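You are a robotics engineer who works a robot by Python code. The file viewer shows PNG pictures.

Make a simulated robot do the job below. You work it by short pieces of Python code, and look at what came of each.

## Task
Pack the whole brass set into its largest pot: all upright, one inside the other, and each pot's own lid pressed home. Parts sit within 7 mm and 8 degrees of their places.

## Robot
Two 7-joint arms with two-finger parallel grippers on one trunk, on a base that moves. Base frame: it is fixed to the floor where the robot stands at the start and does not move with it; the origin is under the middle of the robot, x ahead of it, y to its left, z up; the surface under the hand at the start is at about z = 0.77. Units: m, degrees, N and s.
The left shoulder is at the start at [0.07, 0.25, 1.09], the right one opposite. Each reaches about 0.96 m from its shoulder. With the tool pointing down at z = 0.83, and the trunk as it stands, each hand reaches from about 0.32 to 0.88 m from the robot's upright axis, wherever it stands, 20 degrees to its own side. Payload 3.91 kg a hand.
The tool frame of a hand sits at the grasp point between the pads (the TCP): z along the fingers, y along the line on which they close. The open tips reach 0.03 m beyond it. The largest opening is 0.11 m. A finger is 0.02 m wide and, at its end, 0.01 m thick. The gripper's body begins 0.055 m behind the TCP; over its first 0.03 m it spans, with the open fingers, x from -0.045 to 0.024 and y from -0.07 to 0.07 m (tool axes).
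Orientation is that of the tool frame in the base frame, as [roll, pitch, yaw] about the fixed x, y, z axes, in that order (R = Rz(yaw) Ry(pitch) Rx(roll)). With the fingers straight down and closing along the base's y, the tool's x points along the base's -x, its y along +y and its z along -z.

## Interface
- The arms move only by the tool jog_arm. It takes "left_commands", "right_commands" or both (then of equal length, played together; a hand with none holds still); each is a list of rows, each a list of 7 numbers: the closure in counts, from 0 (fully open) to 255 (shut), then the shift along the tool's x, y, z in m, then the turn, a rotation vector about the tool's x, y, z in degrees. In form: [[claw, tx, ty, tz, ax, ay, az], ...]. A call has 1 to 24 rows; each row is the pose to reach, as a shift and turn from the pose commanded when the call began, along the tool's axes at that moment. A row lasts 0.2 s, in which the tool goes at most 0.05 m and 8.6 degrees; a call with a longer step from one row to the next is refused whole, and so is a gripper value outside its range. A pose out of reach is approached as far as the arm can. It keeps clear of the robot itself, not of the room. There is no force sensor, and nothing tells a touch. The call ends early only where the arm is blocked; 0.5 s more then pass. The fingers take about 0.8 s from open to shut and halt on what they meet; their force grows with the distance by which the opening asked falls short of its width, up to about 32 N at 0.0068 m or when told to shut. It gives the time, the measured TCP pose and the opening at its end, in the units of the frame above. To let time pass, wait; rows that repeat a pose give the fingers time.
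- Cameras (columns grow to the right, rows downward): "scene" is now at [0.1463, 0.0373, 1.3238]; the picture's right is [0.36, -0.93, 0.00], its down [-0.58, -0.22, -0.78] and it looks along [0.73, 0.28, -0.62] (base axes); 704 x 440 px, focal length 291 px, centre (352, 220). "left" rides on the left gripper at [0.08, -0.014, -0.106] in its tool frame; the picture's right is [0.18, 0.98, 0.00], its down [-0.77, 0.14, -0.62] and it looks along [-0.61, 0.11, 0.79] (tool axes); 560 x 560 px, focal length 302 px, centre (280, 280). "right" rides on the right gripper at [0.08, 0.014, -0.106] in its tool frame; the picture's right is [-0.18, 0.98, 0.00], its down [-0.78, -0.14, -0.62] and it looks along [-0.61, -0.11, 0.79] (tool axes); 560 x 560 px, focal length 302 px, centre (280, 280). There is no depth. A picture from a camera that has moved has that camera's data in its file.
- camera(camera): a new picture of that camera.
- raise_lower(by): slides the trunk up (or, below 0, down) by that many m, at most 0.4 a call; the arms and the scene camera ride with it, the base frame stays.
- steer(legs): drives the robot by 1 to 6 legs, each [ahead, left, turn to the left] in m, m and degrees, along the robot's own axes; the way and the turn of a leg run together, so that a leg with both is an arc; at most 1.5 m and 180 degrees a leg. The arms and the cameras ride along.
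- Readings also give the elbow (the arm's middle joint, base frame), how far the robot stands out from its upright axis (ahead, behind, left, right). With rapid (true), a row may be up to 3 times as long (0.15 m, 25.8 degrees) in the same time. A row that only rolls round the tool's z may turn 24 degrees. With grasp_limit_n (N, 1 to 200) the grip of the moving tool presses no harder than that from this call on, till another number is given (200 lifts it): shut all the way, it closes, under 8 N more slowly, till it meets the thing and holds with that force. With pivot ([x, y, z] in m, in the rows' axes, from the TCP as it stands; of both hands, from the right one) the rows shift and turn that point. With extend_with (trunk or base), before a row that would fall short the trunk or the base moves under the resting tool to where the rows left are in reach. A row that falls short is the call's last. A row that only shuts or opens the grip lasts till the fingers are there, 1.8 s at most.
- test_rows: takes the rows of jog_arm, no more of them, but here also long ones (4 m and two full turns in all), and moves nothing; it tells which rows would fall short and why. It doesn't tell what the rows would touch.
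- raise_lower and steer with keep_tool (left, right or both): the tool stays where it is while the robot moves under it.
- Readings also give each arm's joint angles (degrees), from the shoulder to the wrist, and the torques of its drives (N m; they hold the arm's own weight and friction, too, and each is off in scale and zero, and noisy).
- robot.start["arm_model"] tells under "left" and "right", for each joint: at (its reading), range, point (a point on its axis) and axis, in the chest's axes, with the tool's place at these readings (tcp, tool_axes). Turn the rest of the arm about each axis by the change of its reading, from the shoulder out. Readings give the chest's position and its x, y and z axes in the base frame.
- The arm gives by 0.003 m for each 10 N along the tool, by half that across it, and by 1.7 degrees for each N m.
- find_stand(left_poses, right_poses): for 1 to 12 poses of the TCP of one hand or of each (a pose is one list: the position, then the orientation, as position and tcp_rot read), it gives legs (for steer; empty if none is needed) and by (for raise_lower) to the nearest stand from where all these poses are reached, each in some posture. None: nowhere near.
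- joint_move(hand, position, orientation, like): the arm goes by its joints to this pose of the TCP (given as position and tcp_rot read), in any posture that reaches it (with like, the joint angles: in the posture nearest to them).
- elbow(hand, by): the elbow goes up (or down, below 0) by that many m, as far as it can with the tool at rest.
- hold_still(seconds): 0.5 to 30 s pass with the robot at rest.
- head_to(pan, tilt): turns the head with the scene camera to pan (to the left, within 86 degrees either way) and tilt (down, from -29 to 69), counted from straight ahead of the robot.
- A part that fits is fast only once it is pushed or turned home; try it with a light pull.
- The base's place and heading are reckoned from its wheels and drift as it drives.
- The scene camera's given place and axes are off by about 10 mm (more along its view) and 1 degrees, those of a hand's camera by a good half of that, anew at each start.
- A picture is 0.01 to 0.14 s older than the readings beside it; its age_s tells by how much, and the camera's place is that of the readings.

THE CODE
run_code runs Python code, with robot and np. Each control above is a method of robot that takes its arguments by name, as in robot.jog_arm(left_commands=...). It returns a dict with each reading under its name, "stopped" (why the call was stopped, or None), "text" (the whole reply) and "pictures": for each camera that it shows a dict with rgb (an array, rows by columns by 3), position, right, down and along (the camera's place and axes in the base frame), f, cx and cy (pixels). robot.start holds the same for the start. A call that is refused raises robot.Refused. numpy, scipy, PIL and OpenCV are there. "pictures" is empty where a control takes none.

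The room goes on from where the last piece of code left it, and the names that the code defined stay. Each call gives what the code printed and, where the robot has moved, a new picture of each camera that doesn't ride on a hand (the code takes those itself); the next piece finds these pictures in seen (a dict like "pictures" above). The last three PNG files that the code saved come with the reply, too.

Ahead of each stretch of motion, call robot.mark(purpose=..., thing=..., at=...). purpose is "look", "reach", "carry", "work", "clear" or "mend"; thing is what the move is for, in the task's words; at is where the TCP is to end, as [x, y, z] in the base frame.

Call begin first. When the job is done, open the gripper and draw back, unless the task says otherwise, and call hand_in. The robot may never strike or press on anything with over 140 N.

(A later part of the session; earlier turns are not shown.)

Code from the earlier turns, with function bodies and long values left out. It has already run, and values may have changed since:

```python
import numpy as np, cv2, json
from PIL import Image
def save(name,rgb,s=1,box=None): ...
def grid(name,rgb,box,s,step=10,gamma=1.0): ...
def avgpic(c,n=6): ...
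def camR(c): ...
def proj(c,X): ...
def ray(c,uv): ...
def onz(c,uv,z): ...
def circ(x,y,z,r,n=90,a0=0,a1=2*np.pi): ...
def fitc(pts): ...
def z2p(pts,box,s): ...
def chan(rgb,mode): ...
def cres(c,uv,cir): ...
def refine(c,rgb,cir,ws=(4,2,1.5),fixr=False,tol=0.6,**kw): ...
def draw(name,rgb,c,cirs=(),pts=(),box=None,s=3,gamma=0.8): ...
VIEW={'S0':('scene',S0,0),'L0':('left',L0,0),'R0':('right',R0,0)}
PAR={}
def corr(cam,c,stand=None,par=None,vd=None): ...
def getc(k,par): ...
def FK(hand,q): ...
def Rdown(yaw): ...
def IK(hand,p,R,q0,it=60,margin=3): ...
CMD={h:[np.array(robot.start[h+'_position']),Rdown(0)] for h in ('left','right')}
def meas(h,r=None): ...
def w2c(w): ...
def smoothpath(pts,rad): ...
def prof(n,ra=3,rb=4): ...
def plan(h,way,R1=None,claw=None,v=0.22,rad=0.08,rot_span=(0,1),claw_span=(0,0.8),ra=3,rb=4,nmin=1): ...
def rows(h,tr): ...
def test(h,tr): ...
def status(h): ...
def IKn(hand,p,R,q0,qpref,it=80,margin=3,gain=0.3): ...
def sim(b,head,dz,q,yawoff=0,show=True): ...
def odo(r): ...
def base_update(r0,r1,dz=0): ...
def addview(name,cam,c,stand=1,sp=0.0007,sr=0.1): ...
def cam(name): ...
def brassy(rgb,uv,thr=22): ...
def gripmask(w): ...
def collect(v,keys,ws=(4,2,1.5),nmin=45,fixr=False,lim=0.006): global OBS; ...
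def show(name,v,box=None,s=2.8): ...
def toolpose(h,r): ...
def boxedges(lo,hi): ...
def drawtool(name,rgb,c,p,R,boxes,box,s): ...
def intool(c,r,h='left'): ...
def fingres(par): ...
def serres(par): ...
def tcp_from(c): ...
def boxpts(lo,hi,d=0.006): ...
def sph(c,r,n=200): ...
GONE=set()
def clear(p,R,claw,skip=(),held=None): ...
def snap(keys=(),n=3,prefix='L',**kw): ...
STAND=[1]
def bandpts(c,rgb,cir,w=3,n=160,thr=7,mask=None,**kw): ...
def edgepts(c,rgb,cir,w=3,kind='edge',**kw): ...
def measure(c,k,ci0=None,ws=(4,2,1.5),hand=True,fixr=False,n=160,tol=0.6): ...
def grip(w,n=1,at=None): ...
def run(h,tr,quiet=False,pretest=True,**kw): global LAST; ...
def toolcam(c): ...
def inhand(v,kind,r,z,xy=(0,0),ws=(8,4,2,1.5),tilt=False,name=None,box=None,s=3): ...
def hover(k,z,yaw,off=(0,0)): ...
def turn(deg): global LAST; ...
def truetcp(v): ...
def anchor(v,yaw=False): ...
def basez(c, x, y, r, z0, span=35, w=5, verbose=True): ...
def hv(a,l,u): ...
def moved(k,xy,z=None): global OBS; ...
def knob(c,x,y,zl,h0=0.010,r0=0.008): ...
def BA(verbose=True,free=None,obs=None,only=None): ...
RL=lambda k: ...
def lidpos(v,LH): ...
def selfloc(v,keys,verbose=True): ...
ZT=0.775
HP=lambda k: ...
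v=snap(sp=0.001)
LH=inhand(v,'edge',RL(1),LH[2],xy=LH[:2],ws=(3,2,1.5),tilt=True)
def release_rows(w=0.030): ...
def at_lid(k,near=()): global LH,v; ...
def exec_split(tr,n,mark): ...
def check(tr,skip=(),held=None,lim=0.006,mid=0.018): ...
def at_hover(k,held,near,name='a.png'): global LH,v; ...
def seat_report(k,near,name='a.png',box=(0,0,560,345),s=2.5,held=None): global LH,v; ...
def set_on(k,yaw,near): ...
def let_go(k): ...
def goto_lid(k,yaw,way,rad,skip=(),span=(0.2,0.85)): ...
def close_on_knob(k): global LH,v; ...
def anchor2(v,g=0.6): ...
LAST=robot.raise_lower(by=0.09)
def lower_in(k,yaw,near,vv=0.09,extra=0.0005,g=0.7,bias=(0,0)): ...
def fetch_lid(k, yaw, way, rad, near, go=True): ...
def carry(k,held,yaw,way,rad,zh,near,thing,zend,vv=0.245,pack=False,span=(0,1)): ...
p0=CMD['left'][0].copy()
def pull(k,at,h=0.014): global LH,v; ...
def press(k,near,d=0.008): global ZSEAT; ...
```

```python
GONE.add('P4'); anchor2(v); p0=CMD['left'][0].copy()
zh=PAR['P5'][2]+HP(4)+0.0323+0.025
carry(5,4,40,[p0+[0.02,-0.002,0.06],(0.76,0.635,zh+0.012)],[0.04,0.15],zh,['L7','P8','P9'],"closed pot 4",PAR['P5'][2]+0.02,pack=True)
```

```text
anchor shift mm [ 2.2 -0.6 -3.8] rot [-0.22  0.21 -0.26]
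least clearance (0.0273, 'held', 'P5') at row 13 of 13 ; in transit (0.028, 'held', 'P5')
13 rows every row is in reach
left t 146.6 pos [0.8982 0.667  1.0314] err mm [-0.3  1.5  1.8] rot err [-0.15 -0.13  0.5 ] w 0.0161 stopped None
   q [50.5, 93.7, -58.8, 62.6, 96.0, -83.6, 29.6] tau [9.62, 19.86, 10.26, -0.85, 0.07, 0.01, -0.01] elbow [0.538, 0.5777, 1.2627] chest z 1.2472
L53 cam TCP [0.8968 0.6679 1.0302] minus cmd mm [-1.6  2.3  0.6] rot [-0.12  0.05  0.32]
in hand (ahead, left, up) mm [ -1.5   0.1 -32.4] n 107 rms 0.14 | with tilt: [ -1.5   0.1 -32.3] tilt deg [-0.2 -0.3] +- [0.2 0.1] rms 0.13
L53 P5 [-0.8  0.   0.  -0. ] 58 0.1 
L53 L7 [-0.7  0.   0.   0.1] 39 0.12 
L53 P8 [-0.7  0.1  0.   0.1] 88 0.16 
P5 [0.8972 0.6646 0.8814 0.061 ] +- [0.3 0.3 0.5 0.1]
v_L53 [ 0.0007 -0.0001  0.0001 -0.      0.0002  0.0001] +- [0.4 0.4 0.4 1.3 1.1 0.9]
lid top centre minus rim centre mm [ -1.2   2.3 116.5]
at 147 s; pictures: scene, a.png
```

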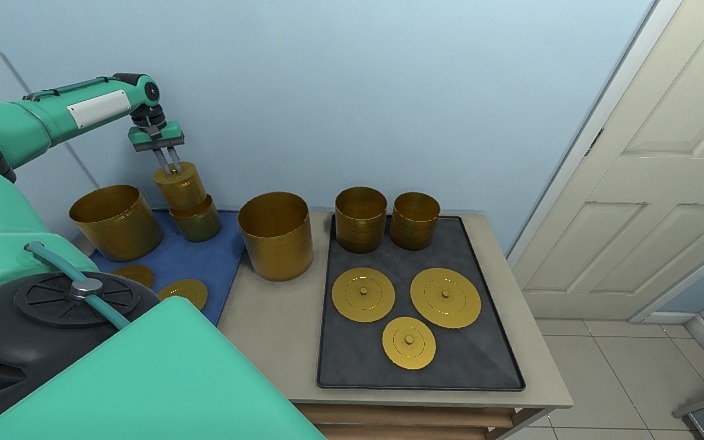

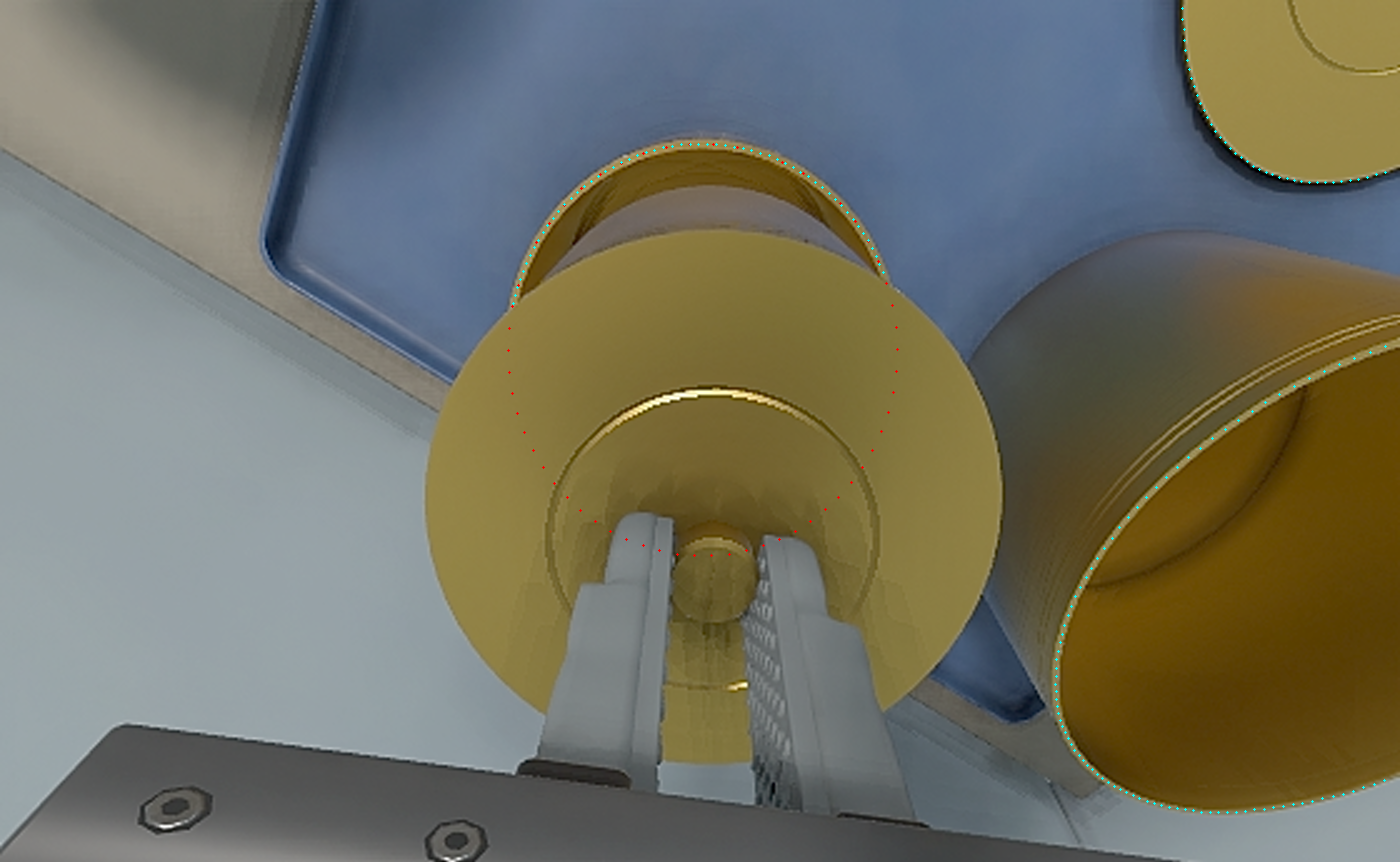

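```python
lower_in(5,40,['P8','L7'],vv=0.10,bias=(0.0005,0))
```

```text
anchor shift mm [-1.3  2.3  0.7] rot [-0.12  0.06  0.37]
least clearance (0.0614, 'wrist', 'wall') at row 3 of 11 ; in transit None
left t 149.0 pos [0.8987 0.6657 0.9027] err mm [-0.1 -0.1  1.8] rot err [-0.29 -0.12 -0.1 ] w 0.0161 stopped None
   q [41.6, 87.5, -66.2, 56.9, 102.7, -68.4, 26.3] tau [10.67, 23.74, 8.84, -2.27, 0.06, -0.02, -0.01] elbow [0.562, 0.5684, 1.2268] chest z 1.2473
L54 cam TCP [0.8986 0.6665 0.9034] minus cmd mm [-0.1  0.7  2.6] rot [-0.27  0.09 -0.21]
L54 P5 [ 0.8 -0.2  0.   0.7] 116 0.1 
in hand (ahead, left, up) mm [ -1.4   0.  -32.2] n 161 rms 0.18 | with tilt: [ -1.5   0.1 -32.3] tilt deg [-0.2 -0.2] +- [0.1 0.1] rms 0.14
lid top centre minus rim centre mm [ -0.4   1.8 -11.6] give mm [-0.7  1.6  1.2]
offset in hand frame mm [  0.8   1.6 -11.6]
at 149 s; pictures: scene, a.png
```

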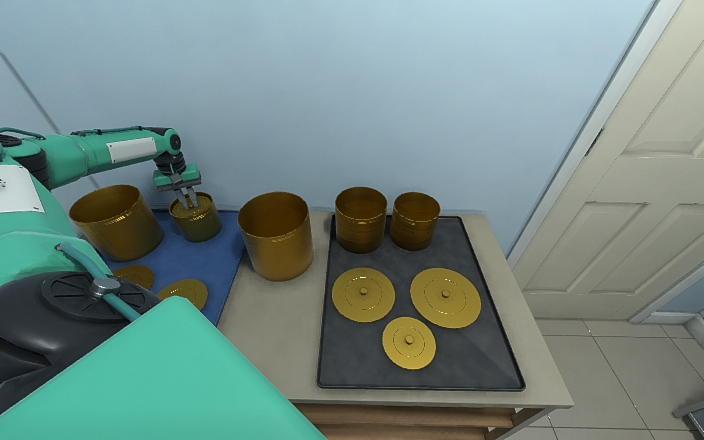

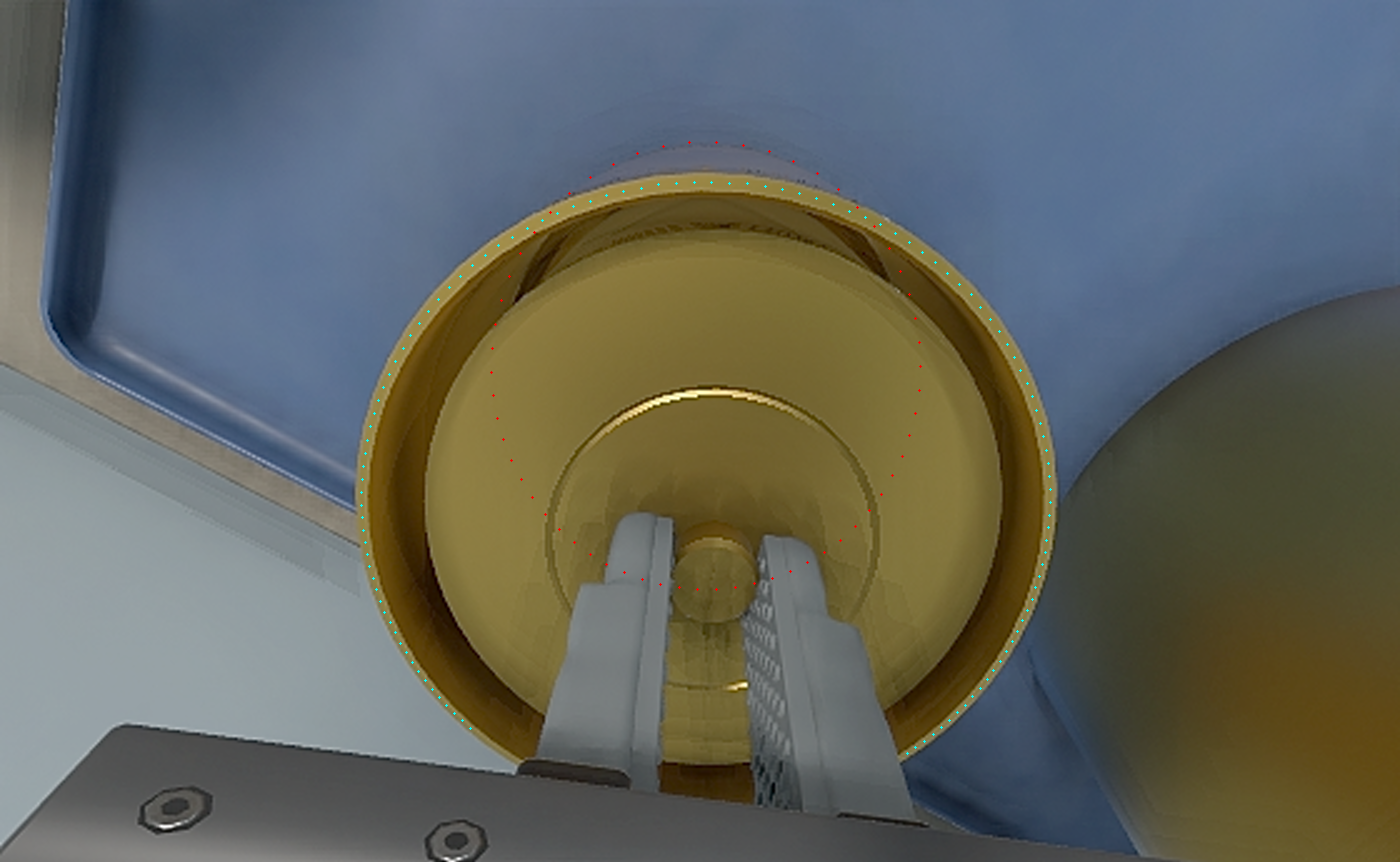

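```python
anchor2(v); p0=CMD['left'][0].copy()
fetch_lid(5,-10,[p0+[-0.004,-0.002,0.06],(0.69,0.42,0.945)],[0.03,0.2],['L8','L9'])
```

```text
anchor shift mm [-0.7  1.6  1.2] rot [-0.27  0.11 -0.15]
least clearance (0.0436, 'finger', 'P9') at row 9 of 22 ; in transit (0.0436, 'finger', 'P9')
22 rows every row is in reach
left t 155.1 pos [ 0.7346 -0.0543  0.8121] err mm [ 2.7 -1.7  0.5] rot err [-0.23  0.45  0.3 ] w 0.0338 stopped None
   q [47.9, 35.2, -77.0, 107.9, 54.3, -88.0, 79.4] tau [18.85, 2.51, 7.77, 5.49, 0.1, 0.06, -0.06] elbow [0.7146, 0.3156, 1.0261] chest z 1.2493
L55 cam TCP [ 0.735  -0.0532  0.8121] minus cmd mm [ 3.2 -0.7  0.5] rot [0.05 0.34 0.21]
in hand (ahead, left, up) mm [ -2.9   0.3 -32.8] n 145 rms 0.19 | with tilt: [ -2.9   0.3 -32.9] tilt deg [ 0.2 -0.5] +- [0.1 0.1] rms 0.11
L55 L5 [1.  0.  0.  0.1] 116 0.14 
L55 L8 [1.6 0.4 0.  0.5] 29 0.13
at 155 s; pictures: scene, a.png
```

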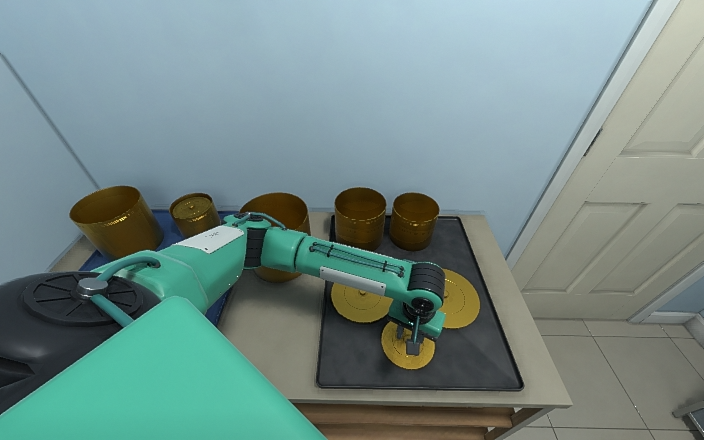

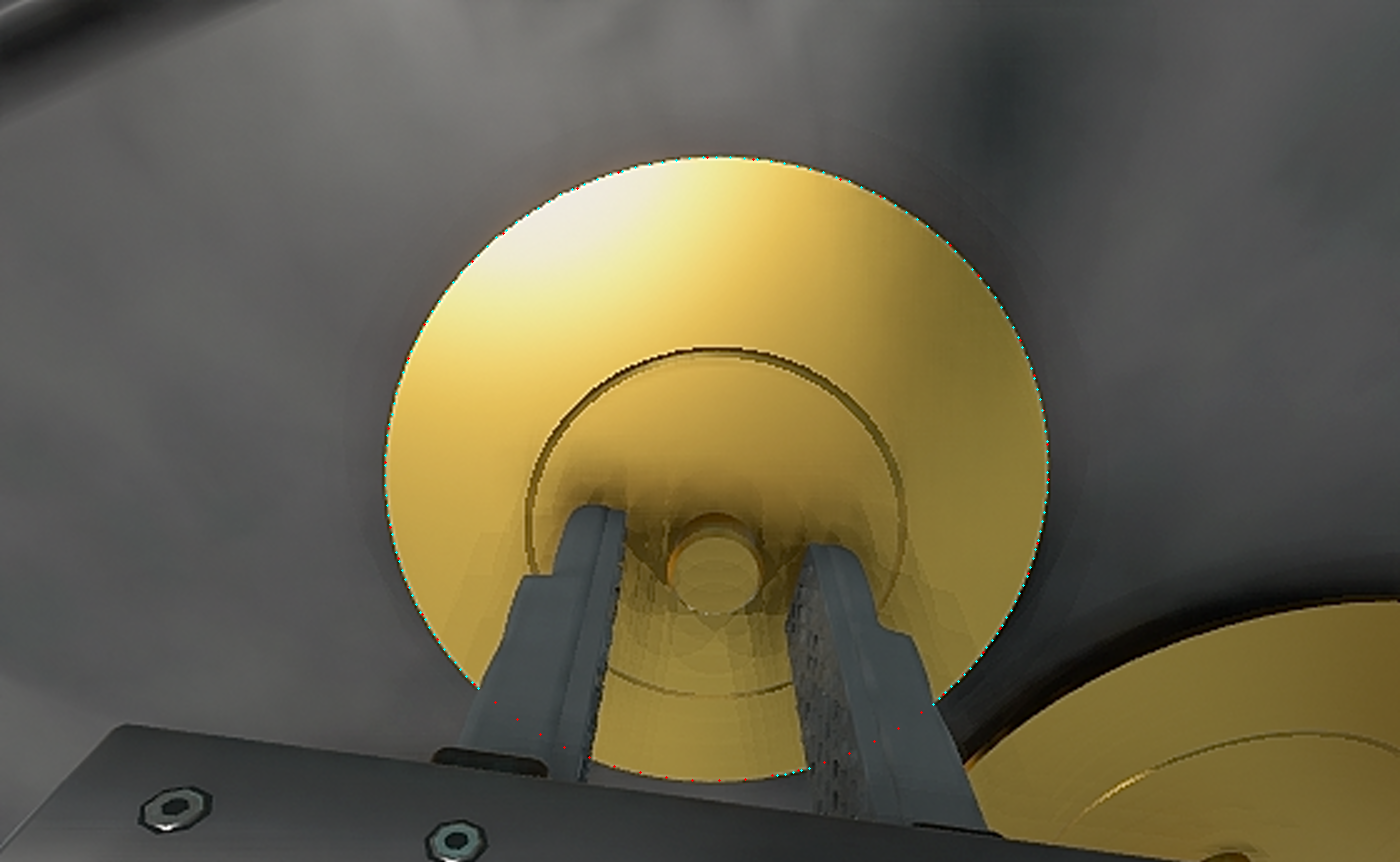

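```python
close_on_knob(5); p0=CMD['left'][0].copy()
carry(5,5,40,[p0+[-0.003,0.004,0.06],(0.655,0.43,0.95),(0.81,0.625,0.995)],[0.04,0.2,0.08],PAR['P5'][2]+0.0324+0.07,['L7','P8'],"lid 5",PAR['P5'][2]+0.035)
```

```text
anchor shift mm [ 2.6 -0.7  0.4] rot [-0.01  0.39  0.28]
L56 cam TCP [ 0.7319 -0.0527  0.8124] minus cmd mm [-0.8  0.1 -0.3] rot [ 0.31  0.06 -0.16]
in hand (ahead, left, up) mm [ -1.5  -0.  -33.1] n 154 rms 0.13 | with tilt: [ -1.5   0.  -33.1] tilt deg [-0.1 -0. ] +- [0.1 0.1] rms 0.11
width 0.0159
least clearance (0.0447, 'held', 'P9') at row 12 of 21 ; in transit (0.0447, 'held', 'P9')
21 rows every row is in reach
left t 160.5 pos [0.9006 0.667  0.9832] err mm [ 2.3  1.5 -0.6] rot err [ 0.23  0.19 -0.1 ] w 0.0159 stopped None
   q [43.5, 91.4, -58.4, 60.6, 98.0, -77.6, 28.5] tau [7.95, 20.59, 7.83, -0.54, 0.0, 0.08, 0.02] elbow [0.5489, 0.5754, 1.2495] chest z 1.2495
L57 cam TCP [0.9013 0.6659 0.9824] minus cmd mm [ 3.   0.4 -1.4] rot [ 0.25  0.37 -0.24]
in hand (ahead, left, up) mm [ -1.5   0.  -33.3] n 109 rms 0.12 | with tilt: [ -1.5   0.1 -33.2] tilt deg [-0.2 -0. ] +- [0.1 0.1] rms 0.12
L57 P5 [-0.2 -1.7  0.  -1. ] 28 0.25 
L57 L7 [ 0.6 -1.1  0.   0.1] 26 0.11 
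L57 P8 [ 1.6 -2.4  0.  -1.3] 40 0.12 
P5 [0.8972 0.6645 0.8814 0.061 ] +- [0.3 0.3 0.5 0.1]
v_L57 [-0.0005  0.0002  0.0012  0.0017 -0.0013  0.001 ] +- [0.3 0.3 0.3 1.1 0.9 0.8]
bad fits [('L57', 'P5', 0.51)]
lid top centre minus rim centre mm [ 2.1  1.3 69.1]
at 160 s; pictures: scene, a.png
```

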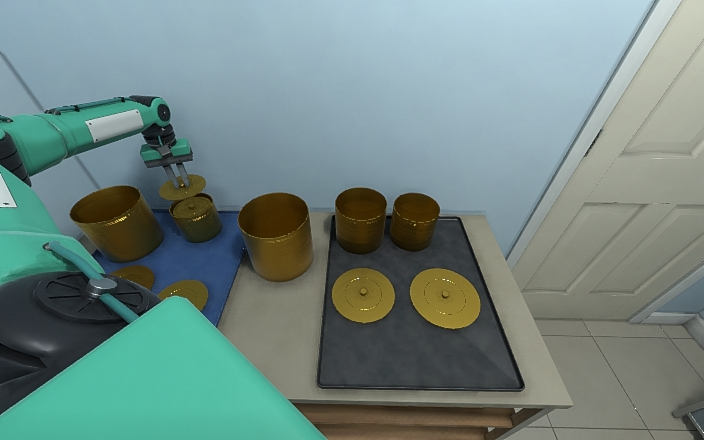

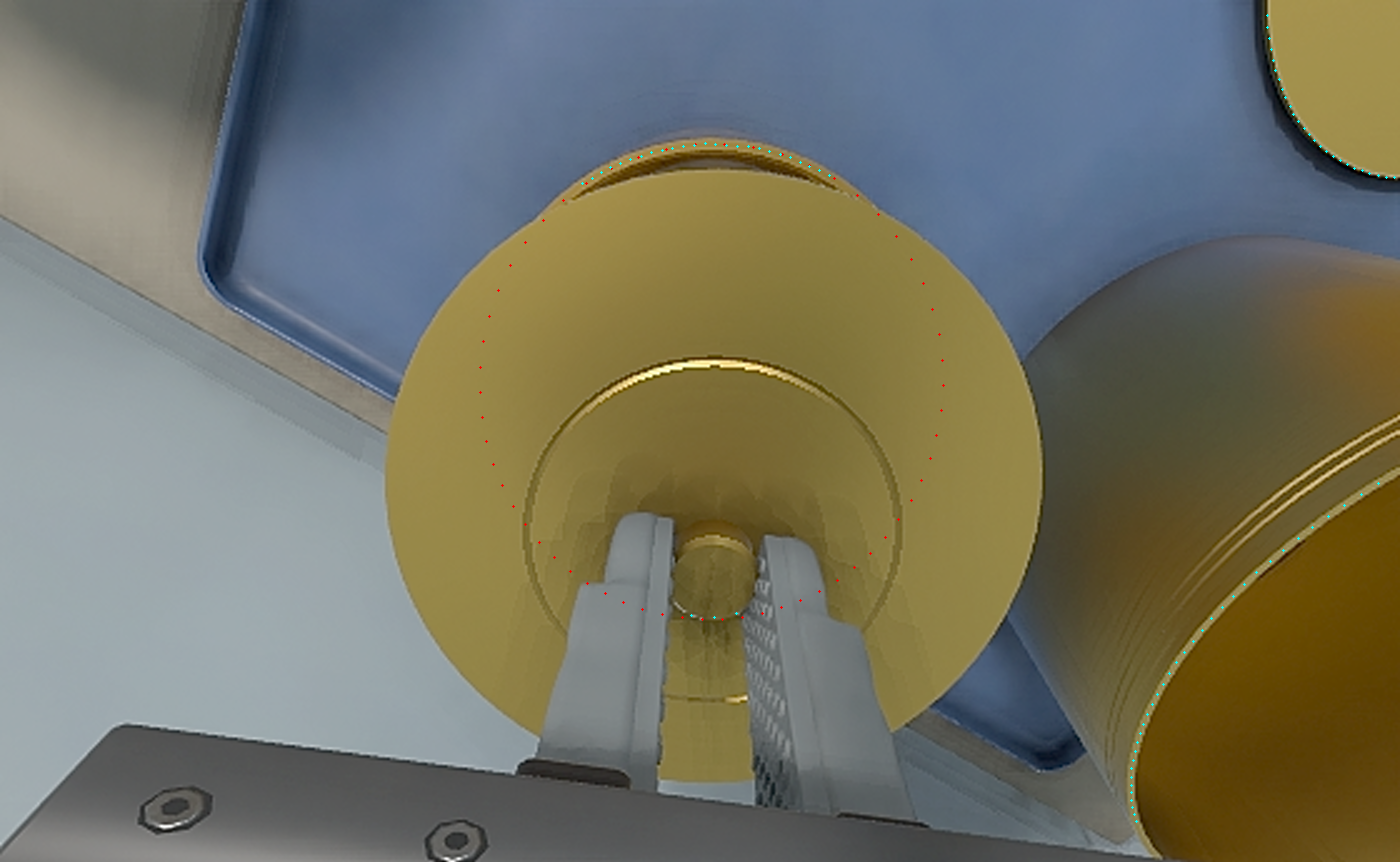

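```python
HELD=[None]
def measure(c,k,ci0=None,ws=(4,2,1.5),hand=True,fixr=False,n=160,tol=0.6):
    ci0=getc(k,PAR) if ci0 is None else ci0
    X=circ(*ci0)
    if (((X-c['position'])@camR(c))[:,2]<0.01).any(): return np.array(ci0),np.zeros((0,2)),9
    kw=dict(thr=8) if k[0]=='L' else dict(kind='band',thr=6 if hand else 4)
    m=gripmask(0).astype(np.uint8) if hand else None
    if hand and HELD[0] is not None and k!='L%d'%HELD[0]:
        cv2.fillPoly(m,[proj(toolcam(c),circ(*LH[:3],RL(HELD[0]))).round().astype(np.int32)],1)
    return refine(c,c['rgb'],ci0,ws=ws,mask=None if m is None else m.astype(bool),fixr=fixr,n=n,tol=tol,**kw)
HELD[0]=5
collect(v,['P5'],ws=(3,1.5),nmin=12,fixr=True); BA(only=['P5','v_'+v])
print('lid top centre minus rim centre mm',np.round((lidpos(v,LH)-PAR['P5'][:3])*1000,1))
set_on(5,40,['L7','P8'])
```

```text
L57 P5 [ 0.1 -0.   0.   0. ] 17 0.15 
P5 [0.8972 0.6645 0.8814 0.061 ] +- [0.3 0.3 0.5 0.1]
v_L57 [-0.0003  0.0002  0.0007  0.0022 -0.0002  0.0005] +- [0.3 0.3 0.4 1.1 0.9 0.8]
lid top centre minus rim centre mm [ 2.1  1.2 68.5]
anchor shift mm [ 2.3  1.  -0.6] rot [ 0.37  0.36 -0.16]
least clearance (0.0605, 'wrist', 'wall') at row 1 of 9 ; in transit None
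left t 162.7 pos [0.8994 0.6668 0.918 ] err mm [1.1 1.3 2.6] rot err [-0.22 -0.05 -0.2 ] w 0.0159 stopped None
   q [38.9, 88.0, -61.7, 57.4, 101.6, -70.0, 26.7] tau [7.02, 18.26, 5.72, -1.21, -0.06, -0.14, 0.03] elbow [0.5621, 0.5674, 1.2328] chest z 1.2495
L58 cam TCP [0.9001 0.6656 0.9169] minus cmd mm [1.7 0.1 1.6] rot [-0.19  0.17 -0.31]
in hand (ahead, left, up) mm [ -1.4   0.1 -33.2] n 122 rms 0.13 | with tilt: [ -1.5   0.1 -33.2] tilt deg [-0.  -0.3] +- [0.1 0.1] rms 0.10
lid top centre minus rim centre mm [1.2 0.2 2.3] give mm [1.3 0.2 1.6]
at 163 s; pictures: scene, a.png
```

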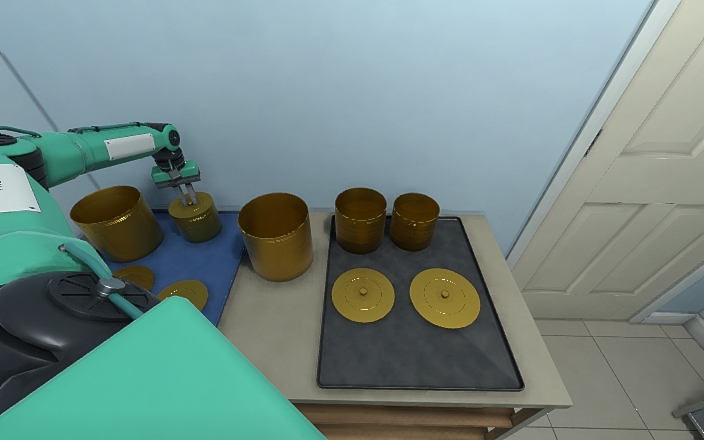

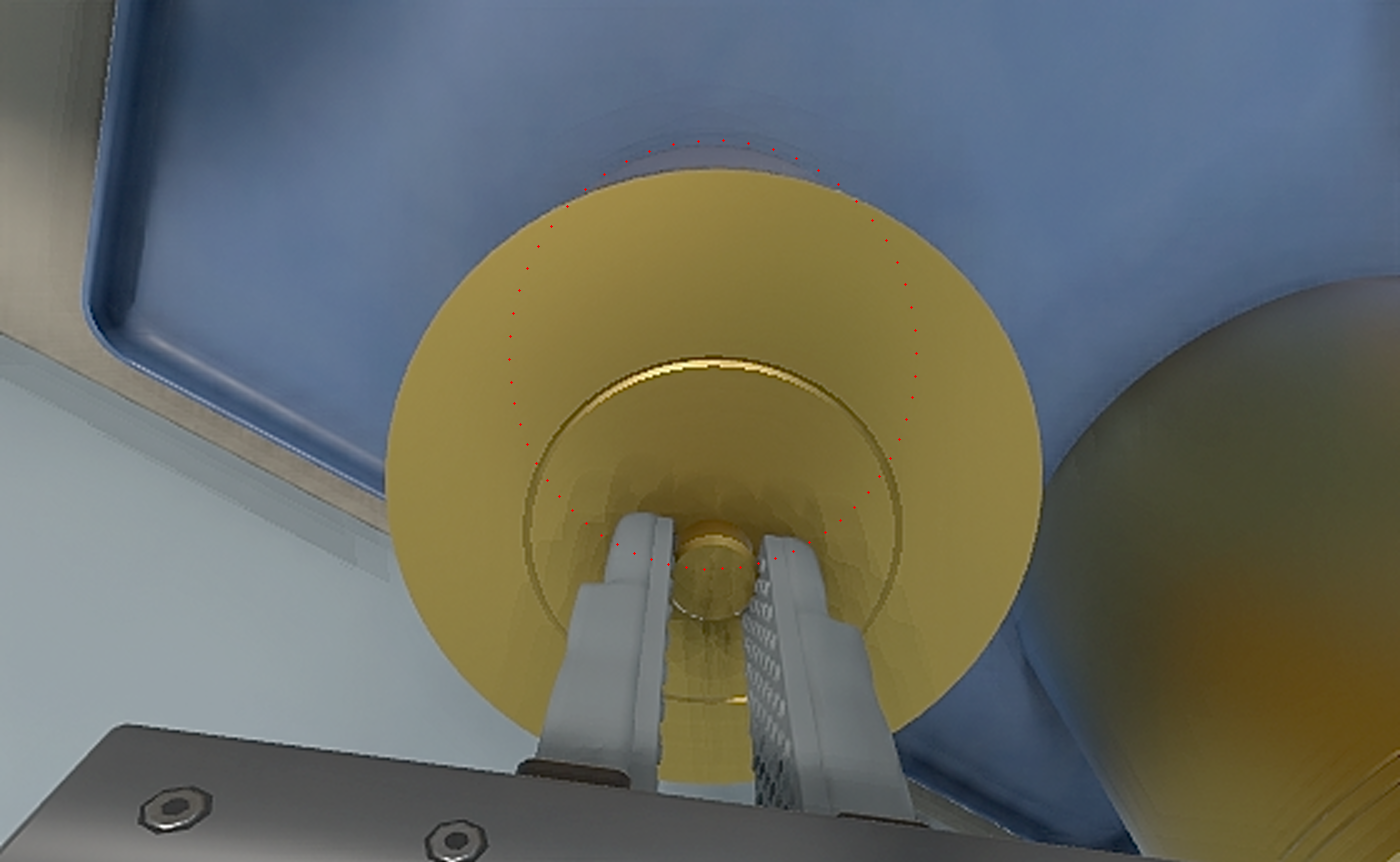

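```python
press(5,['P8']); pull(5,hover('P6',0.92,0))
```

```text
left t 163.6 pos [0.8991 0.6648 0.9174] err mm [ 0.8 -0.7 10. ] rot err [-0.17 -0.27  0.1 ] w 0.0165 stopped None
   q [38.6, 87.7, -61.7, 56.9, 101.8, -69.7, 26.4] tau [2.99, 13.9, 2.24, -0.11, -0.27, -0.05, 0.0] elbow [0.5641, 0.5683, 1.2284] chest z 1.2502
L59 cam TCP [0.8979 0.6659 0.9164] minus cmd mm [-0.4  0.4  9. ] rot [-0.19 -0.   -0.15]
in hand (ahead, left, up) mm [ -1.5   0.1 -32.3] n 123 rms 0.15 | with tilt: [ -1.5   0.1 -32.4] tilt deg [ 0.2 -0.2] +- [0.1 0.1] rms 0.12
lid top centre minus rim centre mm [-0.9  0.6  2.7] give mm [-0.8  0.6  9. ]
left t 164.6 pos [0.8993 0.6667 0.9274] err mm [ 1.   1.2 -3. ] rot err [-0.21  0.09 -0.2 ] w 0.0157 stopped None
   q [39.0, 88.8, -61.0, 58.3, 101.4, -70.9, 27.0] tau [11.32, 25.36, 10.41, -2.32, 0.07, -0.06, -0.04] elbow [0.5587, 0.5689, 1.2369] chest z 1.2492
L60 cam TCP [0.8987 0.6664 0.9258] minus cmd mm [ 0.4  0.9 -4.6] rot [-0.27  0.29 -0.29]
in hand (ahead, left, up) mm [ -1.5   0.1 -32.3] n 121 rms 0.16 | with tilt: [ -1.5   0.1 -32.3] tilt deg [ 0.  -0.4] +- [0.1 0.1] rms 0.12
risen mm 9.4
pot bottom in hand (np.float64(-0.1359), 8.3)
pot bottom in hand (np.float64(-0.1293), 5.0)
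at 165 s; pictures: scene, a.png, c.png
```

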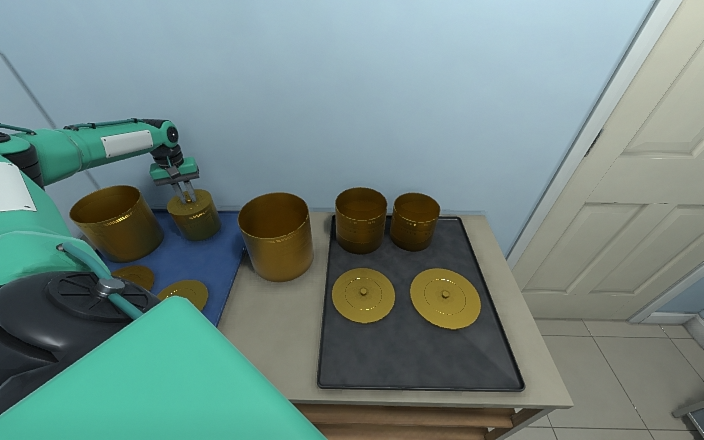

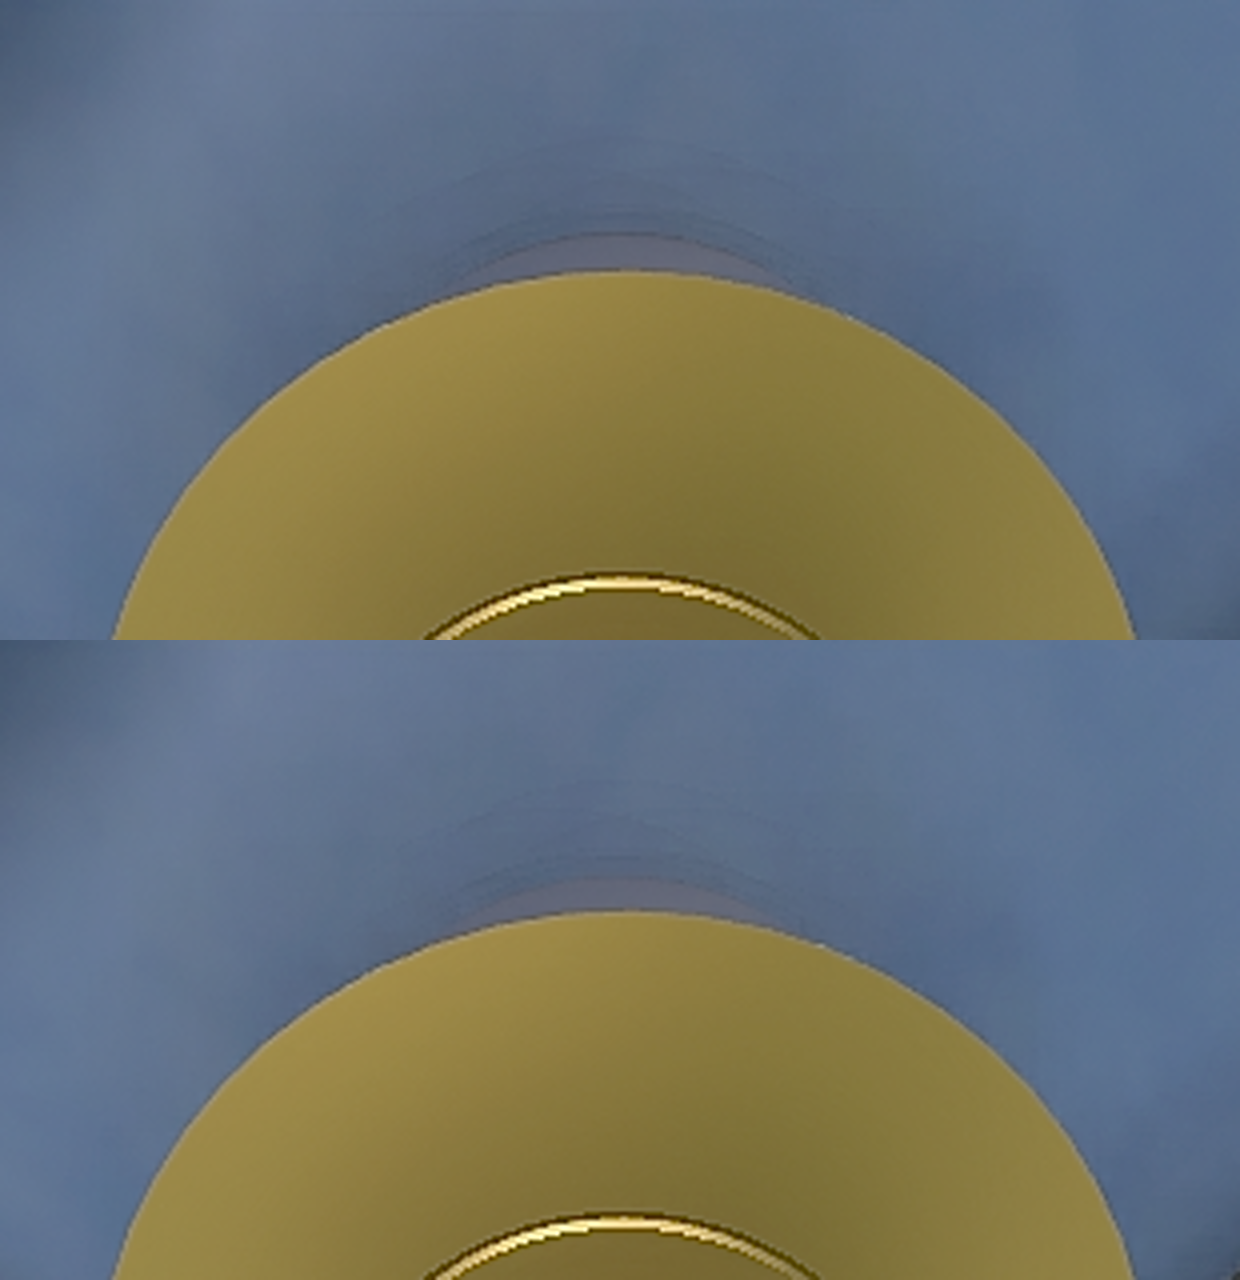

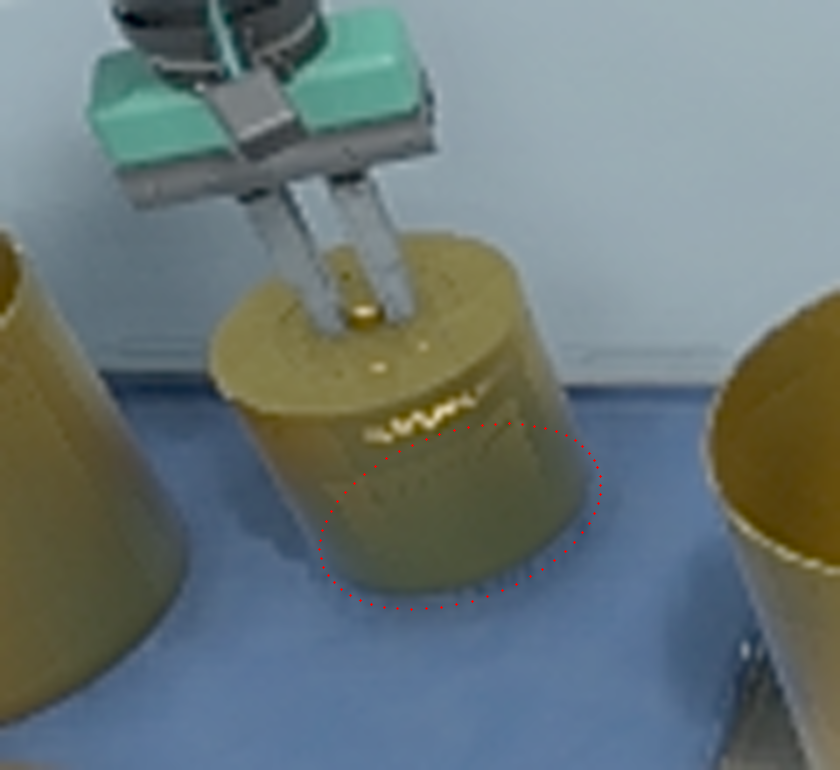

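```python
GONE.add('P5'); anchor2(v); p0=CMD['left'][0].copy()
zh=PAR['P6'][2]+HP(5)+0.0323+0.025
carry(6,5,0,[p0+[0.0,-0.015,0.20],(0.99,0.25,1.13),(1.075,0.03,1.11)],[0.12,0.15,0.04],zh,['L8','L9','P7'],"closed pot 5",PAR['P6'][2]+0.02,pack=True,vv=0.23)
```

```text
anchor shift mm [ 0.   1.1 -4.6] rot [-0.27  0.29 -0.24]
least clearance (0.0273, 'held', 'P6') at row 22 of 22 ; in transit (0.0329, 'held', 'P7')
22 rows every row is in reach
left t 169.9 pos [1.0929e+00 4.0000e-04 1.0713e+00] err mm [ 1.7 -1.3  5.6] rot err [0.1 0.1 0.2] w 0.0157 stopped None
   q [82.9, 25.9, -68.5, 49.2, 72.8, -99.4, 40.8] tau [37.13, 1.0, 9.61, 4.4, 0.15, -0.11, -0.03] elbow [0.798, 0.2261, 1.2083] chest z 1.2483
L61 cam TCP [1.0935e+00 9.0000e-04 1.0716e+00] minus cmd mm [ 2.3 -0.9  5.9] rot [ 0.26  0.26 -0.01]
in hand (ahead, left, up) mm [ -1.4  -0.  -32.7] n 118 rms 0.18 | with tilt: [ -1.4   0.  -32.6] tilt deg [-0.2 -0.6] +- [0.1 0.1] rms 0.12
L61 P6 [ 0.5  0.8  0.  -0. ] 42 0.08 
L61 P7 [0.7 1.1 0.  0.1] 66 0.1 
P6 [1.0898 0.0019 0.8993 0.0686] +- [0.6 0.5 0.5 0.1]
v_L61 [-0.0004 -0.0007 -0.0003 -0.0005  0.0001  0.0007] +- [0.5 0.5 0.5 1.4 1.6 1.3]
lid top centre minus rim centre mm [  2.   -1.3 139.3]
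at 170 s; pictures: scene, a.png
```

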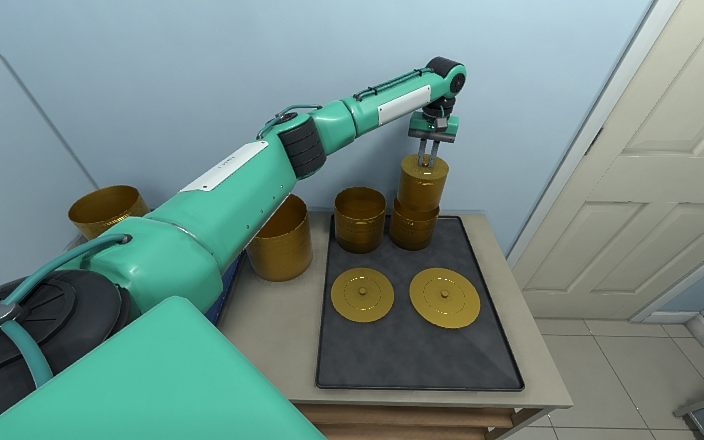

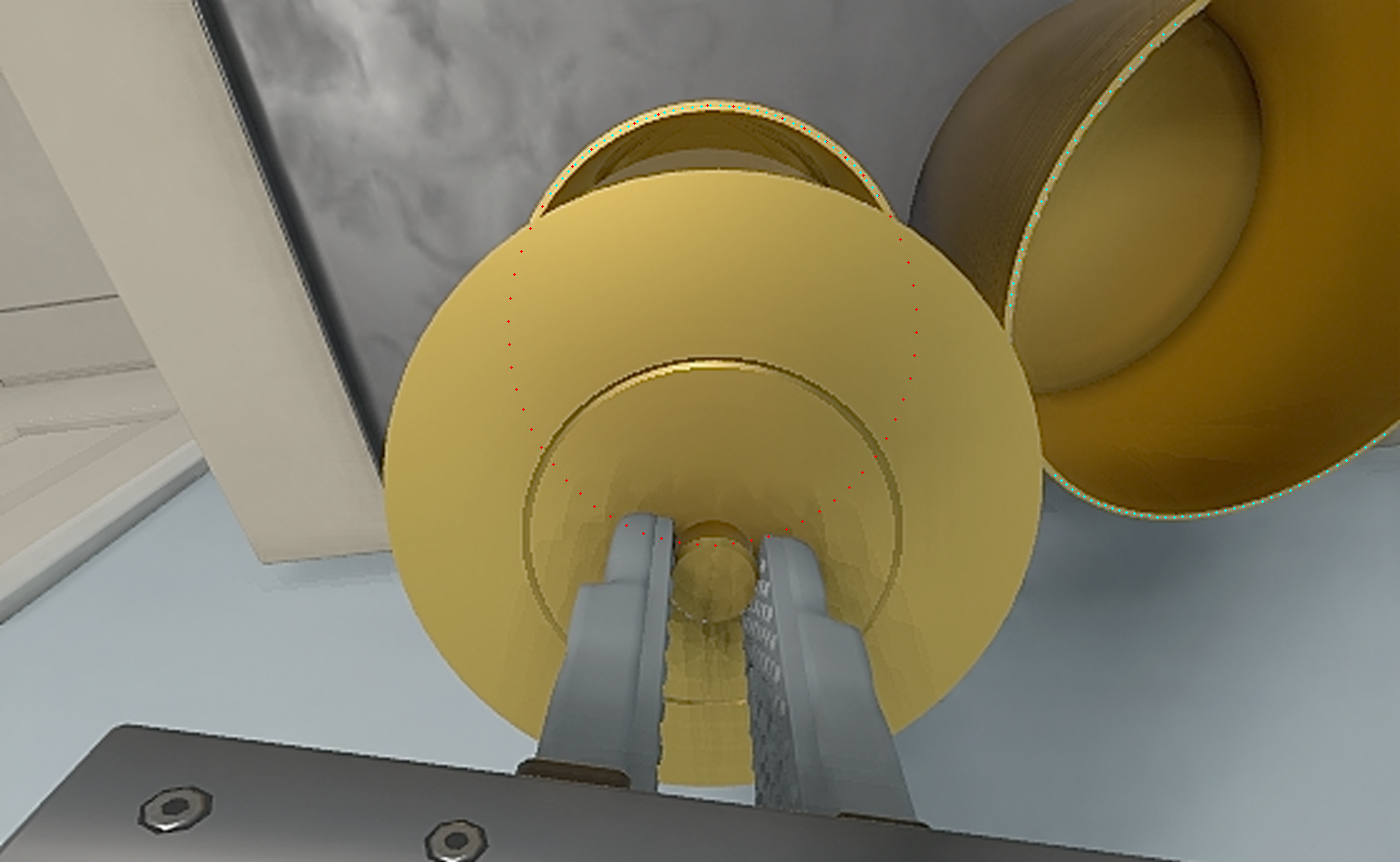

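```python
lower_in(6,0,['P7'],vv=0.10,bias=(0,-0.0007),extra=0.001)
```

```text
anchor shift mm [ 2.1 -1.3  5.6] rot [0.23 0.27 0.08]
least clearance (0.0643, 'body', 'P7') at row 12 of 12 ; in transit None
left t 172.7 pos [1.0923e+00 9.0000e-04 9.2050e-01] err mm [ 1.1 -0.3  1.8] rot err [0.1 0.  0.3] w 0.0157 stopped None
   q [72.1, 23.6, -69.9, 43.8, 69.5, -86.7, 38.0] tau [32.66, 0.28, 6.72, 4.14, 0.21, -0.24, -0.01] elbow [0.7873, 0.2147, 1.1374] chest z 1.2489
L62 cam TCP [1.0931 0.0026 0.9184] minus cmd mm [ 1.9  1.5 -0.3] rot [0.29 0.22 0.06]
L62 P6 [-0.   0.6  0.  -0.9] 116 0.1 
L62 P7 [ 0.7 -1.7  0.  -1. ] 32 0.1 
in hand (ahead, left, up) mm [ -1.4  -0.  -32.5] n 154 rms 0.15 | with tilt: [ -1.5   0.1 -32.6] tilt deg [-0.2 -0.3] +- [0.1 0.1] rms 0.10
lid top centre minus rim centre mm [  1.1   0.5 -11.9] give mm [1.3 1.  1.3]
offset in hand frame mm [  1.1   0.5 -11.9]
at 173 s; pictures: scene, a.png
```

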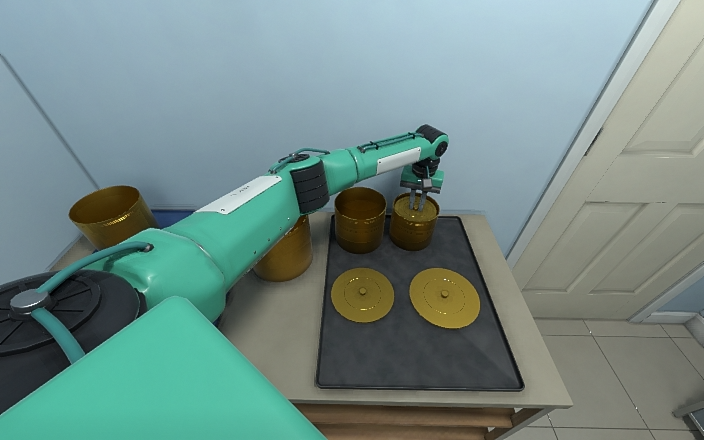

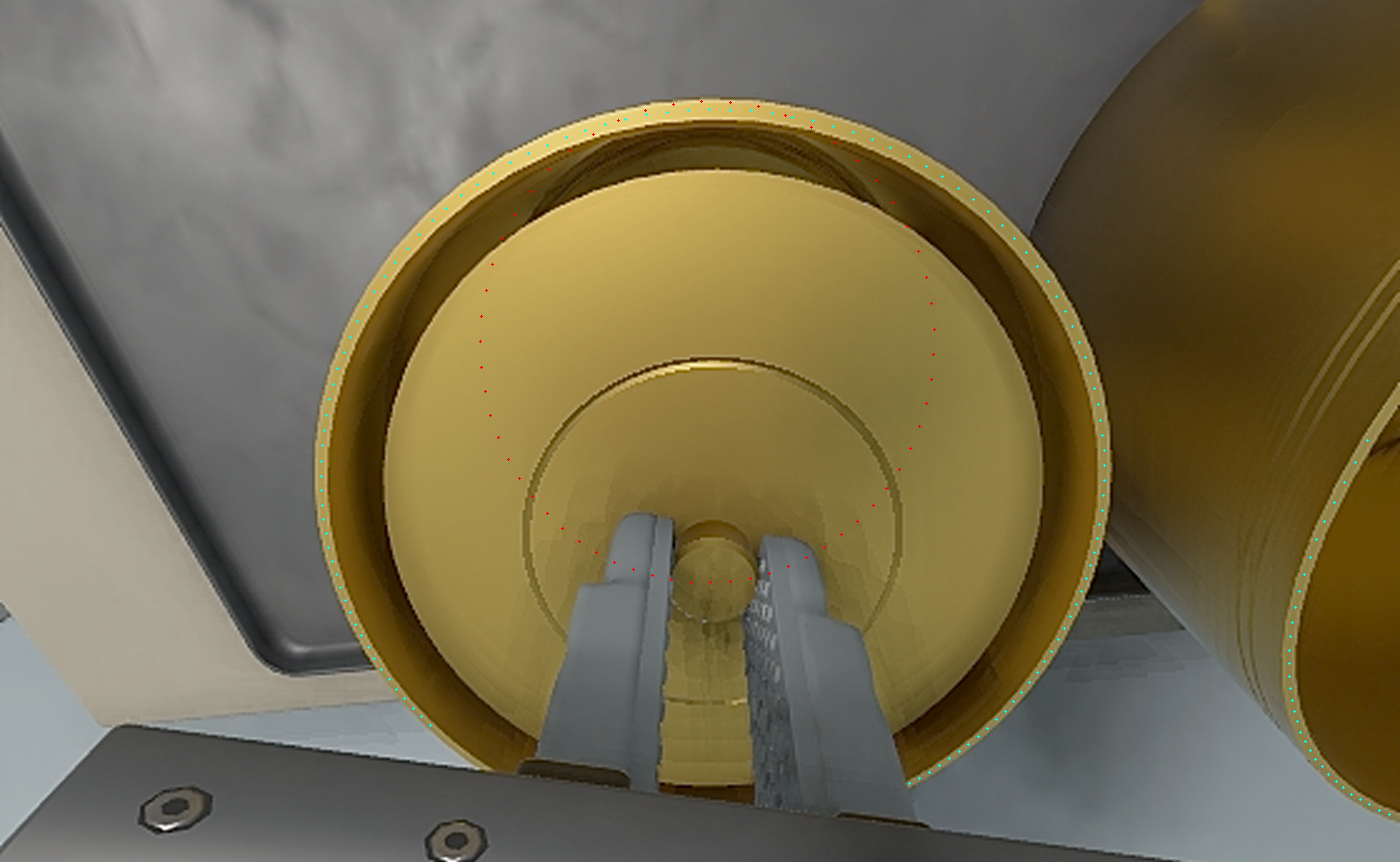

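```python
HELD[0]=None; anchor2(v); p0=CMD['left'][0].copy()
fetch_lid(6,45,[p0+[-0.004,0.0,0.075],(0.80,0.12,0.985),(0.665,0.38,0.93)],[0.04,0.15,0.12],['L7'])
```

```text
anchor shift mm [1.3 1.  1.3] rot [0.25 0.22 0.15]
least clearance (0.0485, 'finger', 'P7') at row 5 of 22 ; in transit (0.0485, 'finger', 'P7')
22 rows every row is in reach
left t 178.2 pos [0.6479 0.5432 0.812 ] err mm [-0.9  1.6  0.4] rot err [-0.21  0.21 -0.2 ] w 0.0339 stopped None
   q [39.5, 107.1, -100.5, 107.3, 86.3, -29.5, 65.5] tau [0.51, 15.98, 4.1, 0.73, 0.04, 0.15, 0.02] elbow [0.469, 0.5909, 1.3282] chest z 1.2505
L63 cam TCP [0.6475 0.5452 0.8115] minus cmd mm [-1.4  3.6 -0.2] rot [-0.05  0.21 -0.2 ]
in hand (ahead, left, up) mm [ -0.7  -2.8 -32.2] n 142 rms 0.16 | with tilt: [ -0.7  -2.8 -32.3] tilt deg [-0.1 -0.3] +- [0.1 0.1] rms 0.11
L63 L6 [0.1 1.4 0.  0.1] 113 0.12 
L63 L7 [-0.1  1.7  0.   0.2] 41 0.13
at 178 s; pictures: scene, a.png
```

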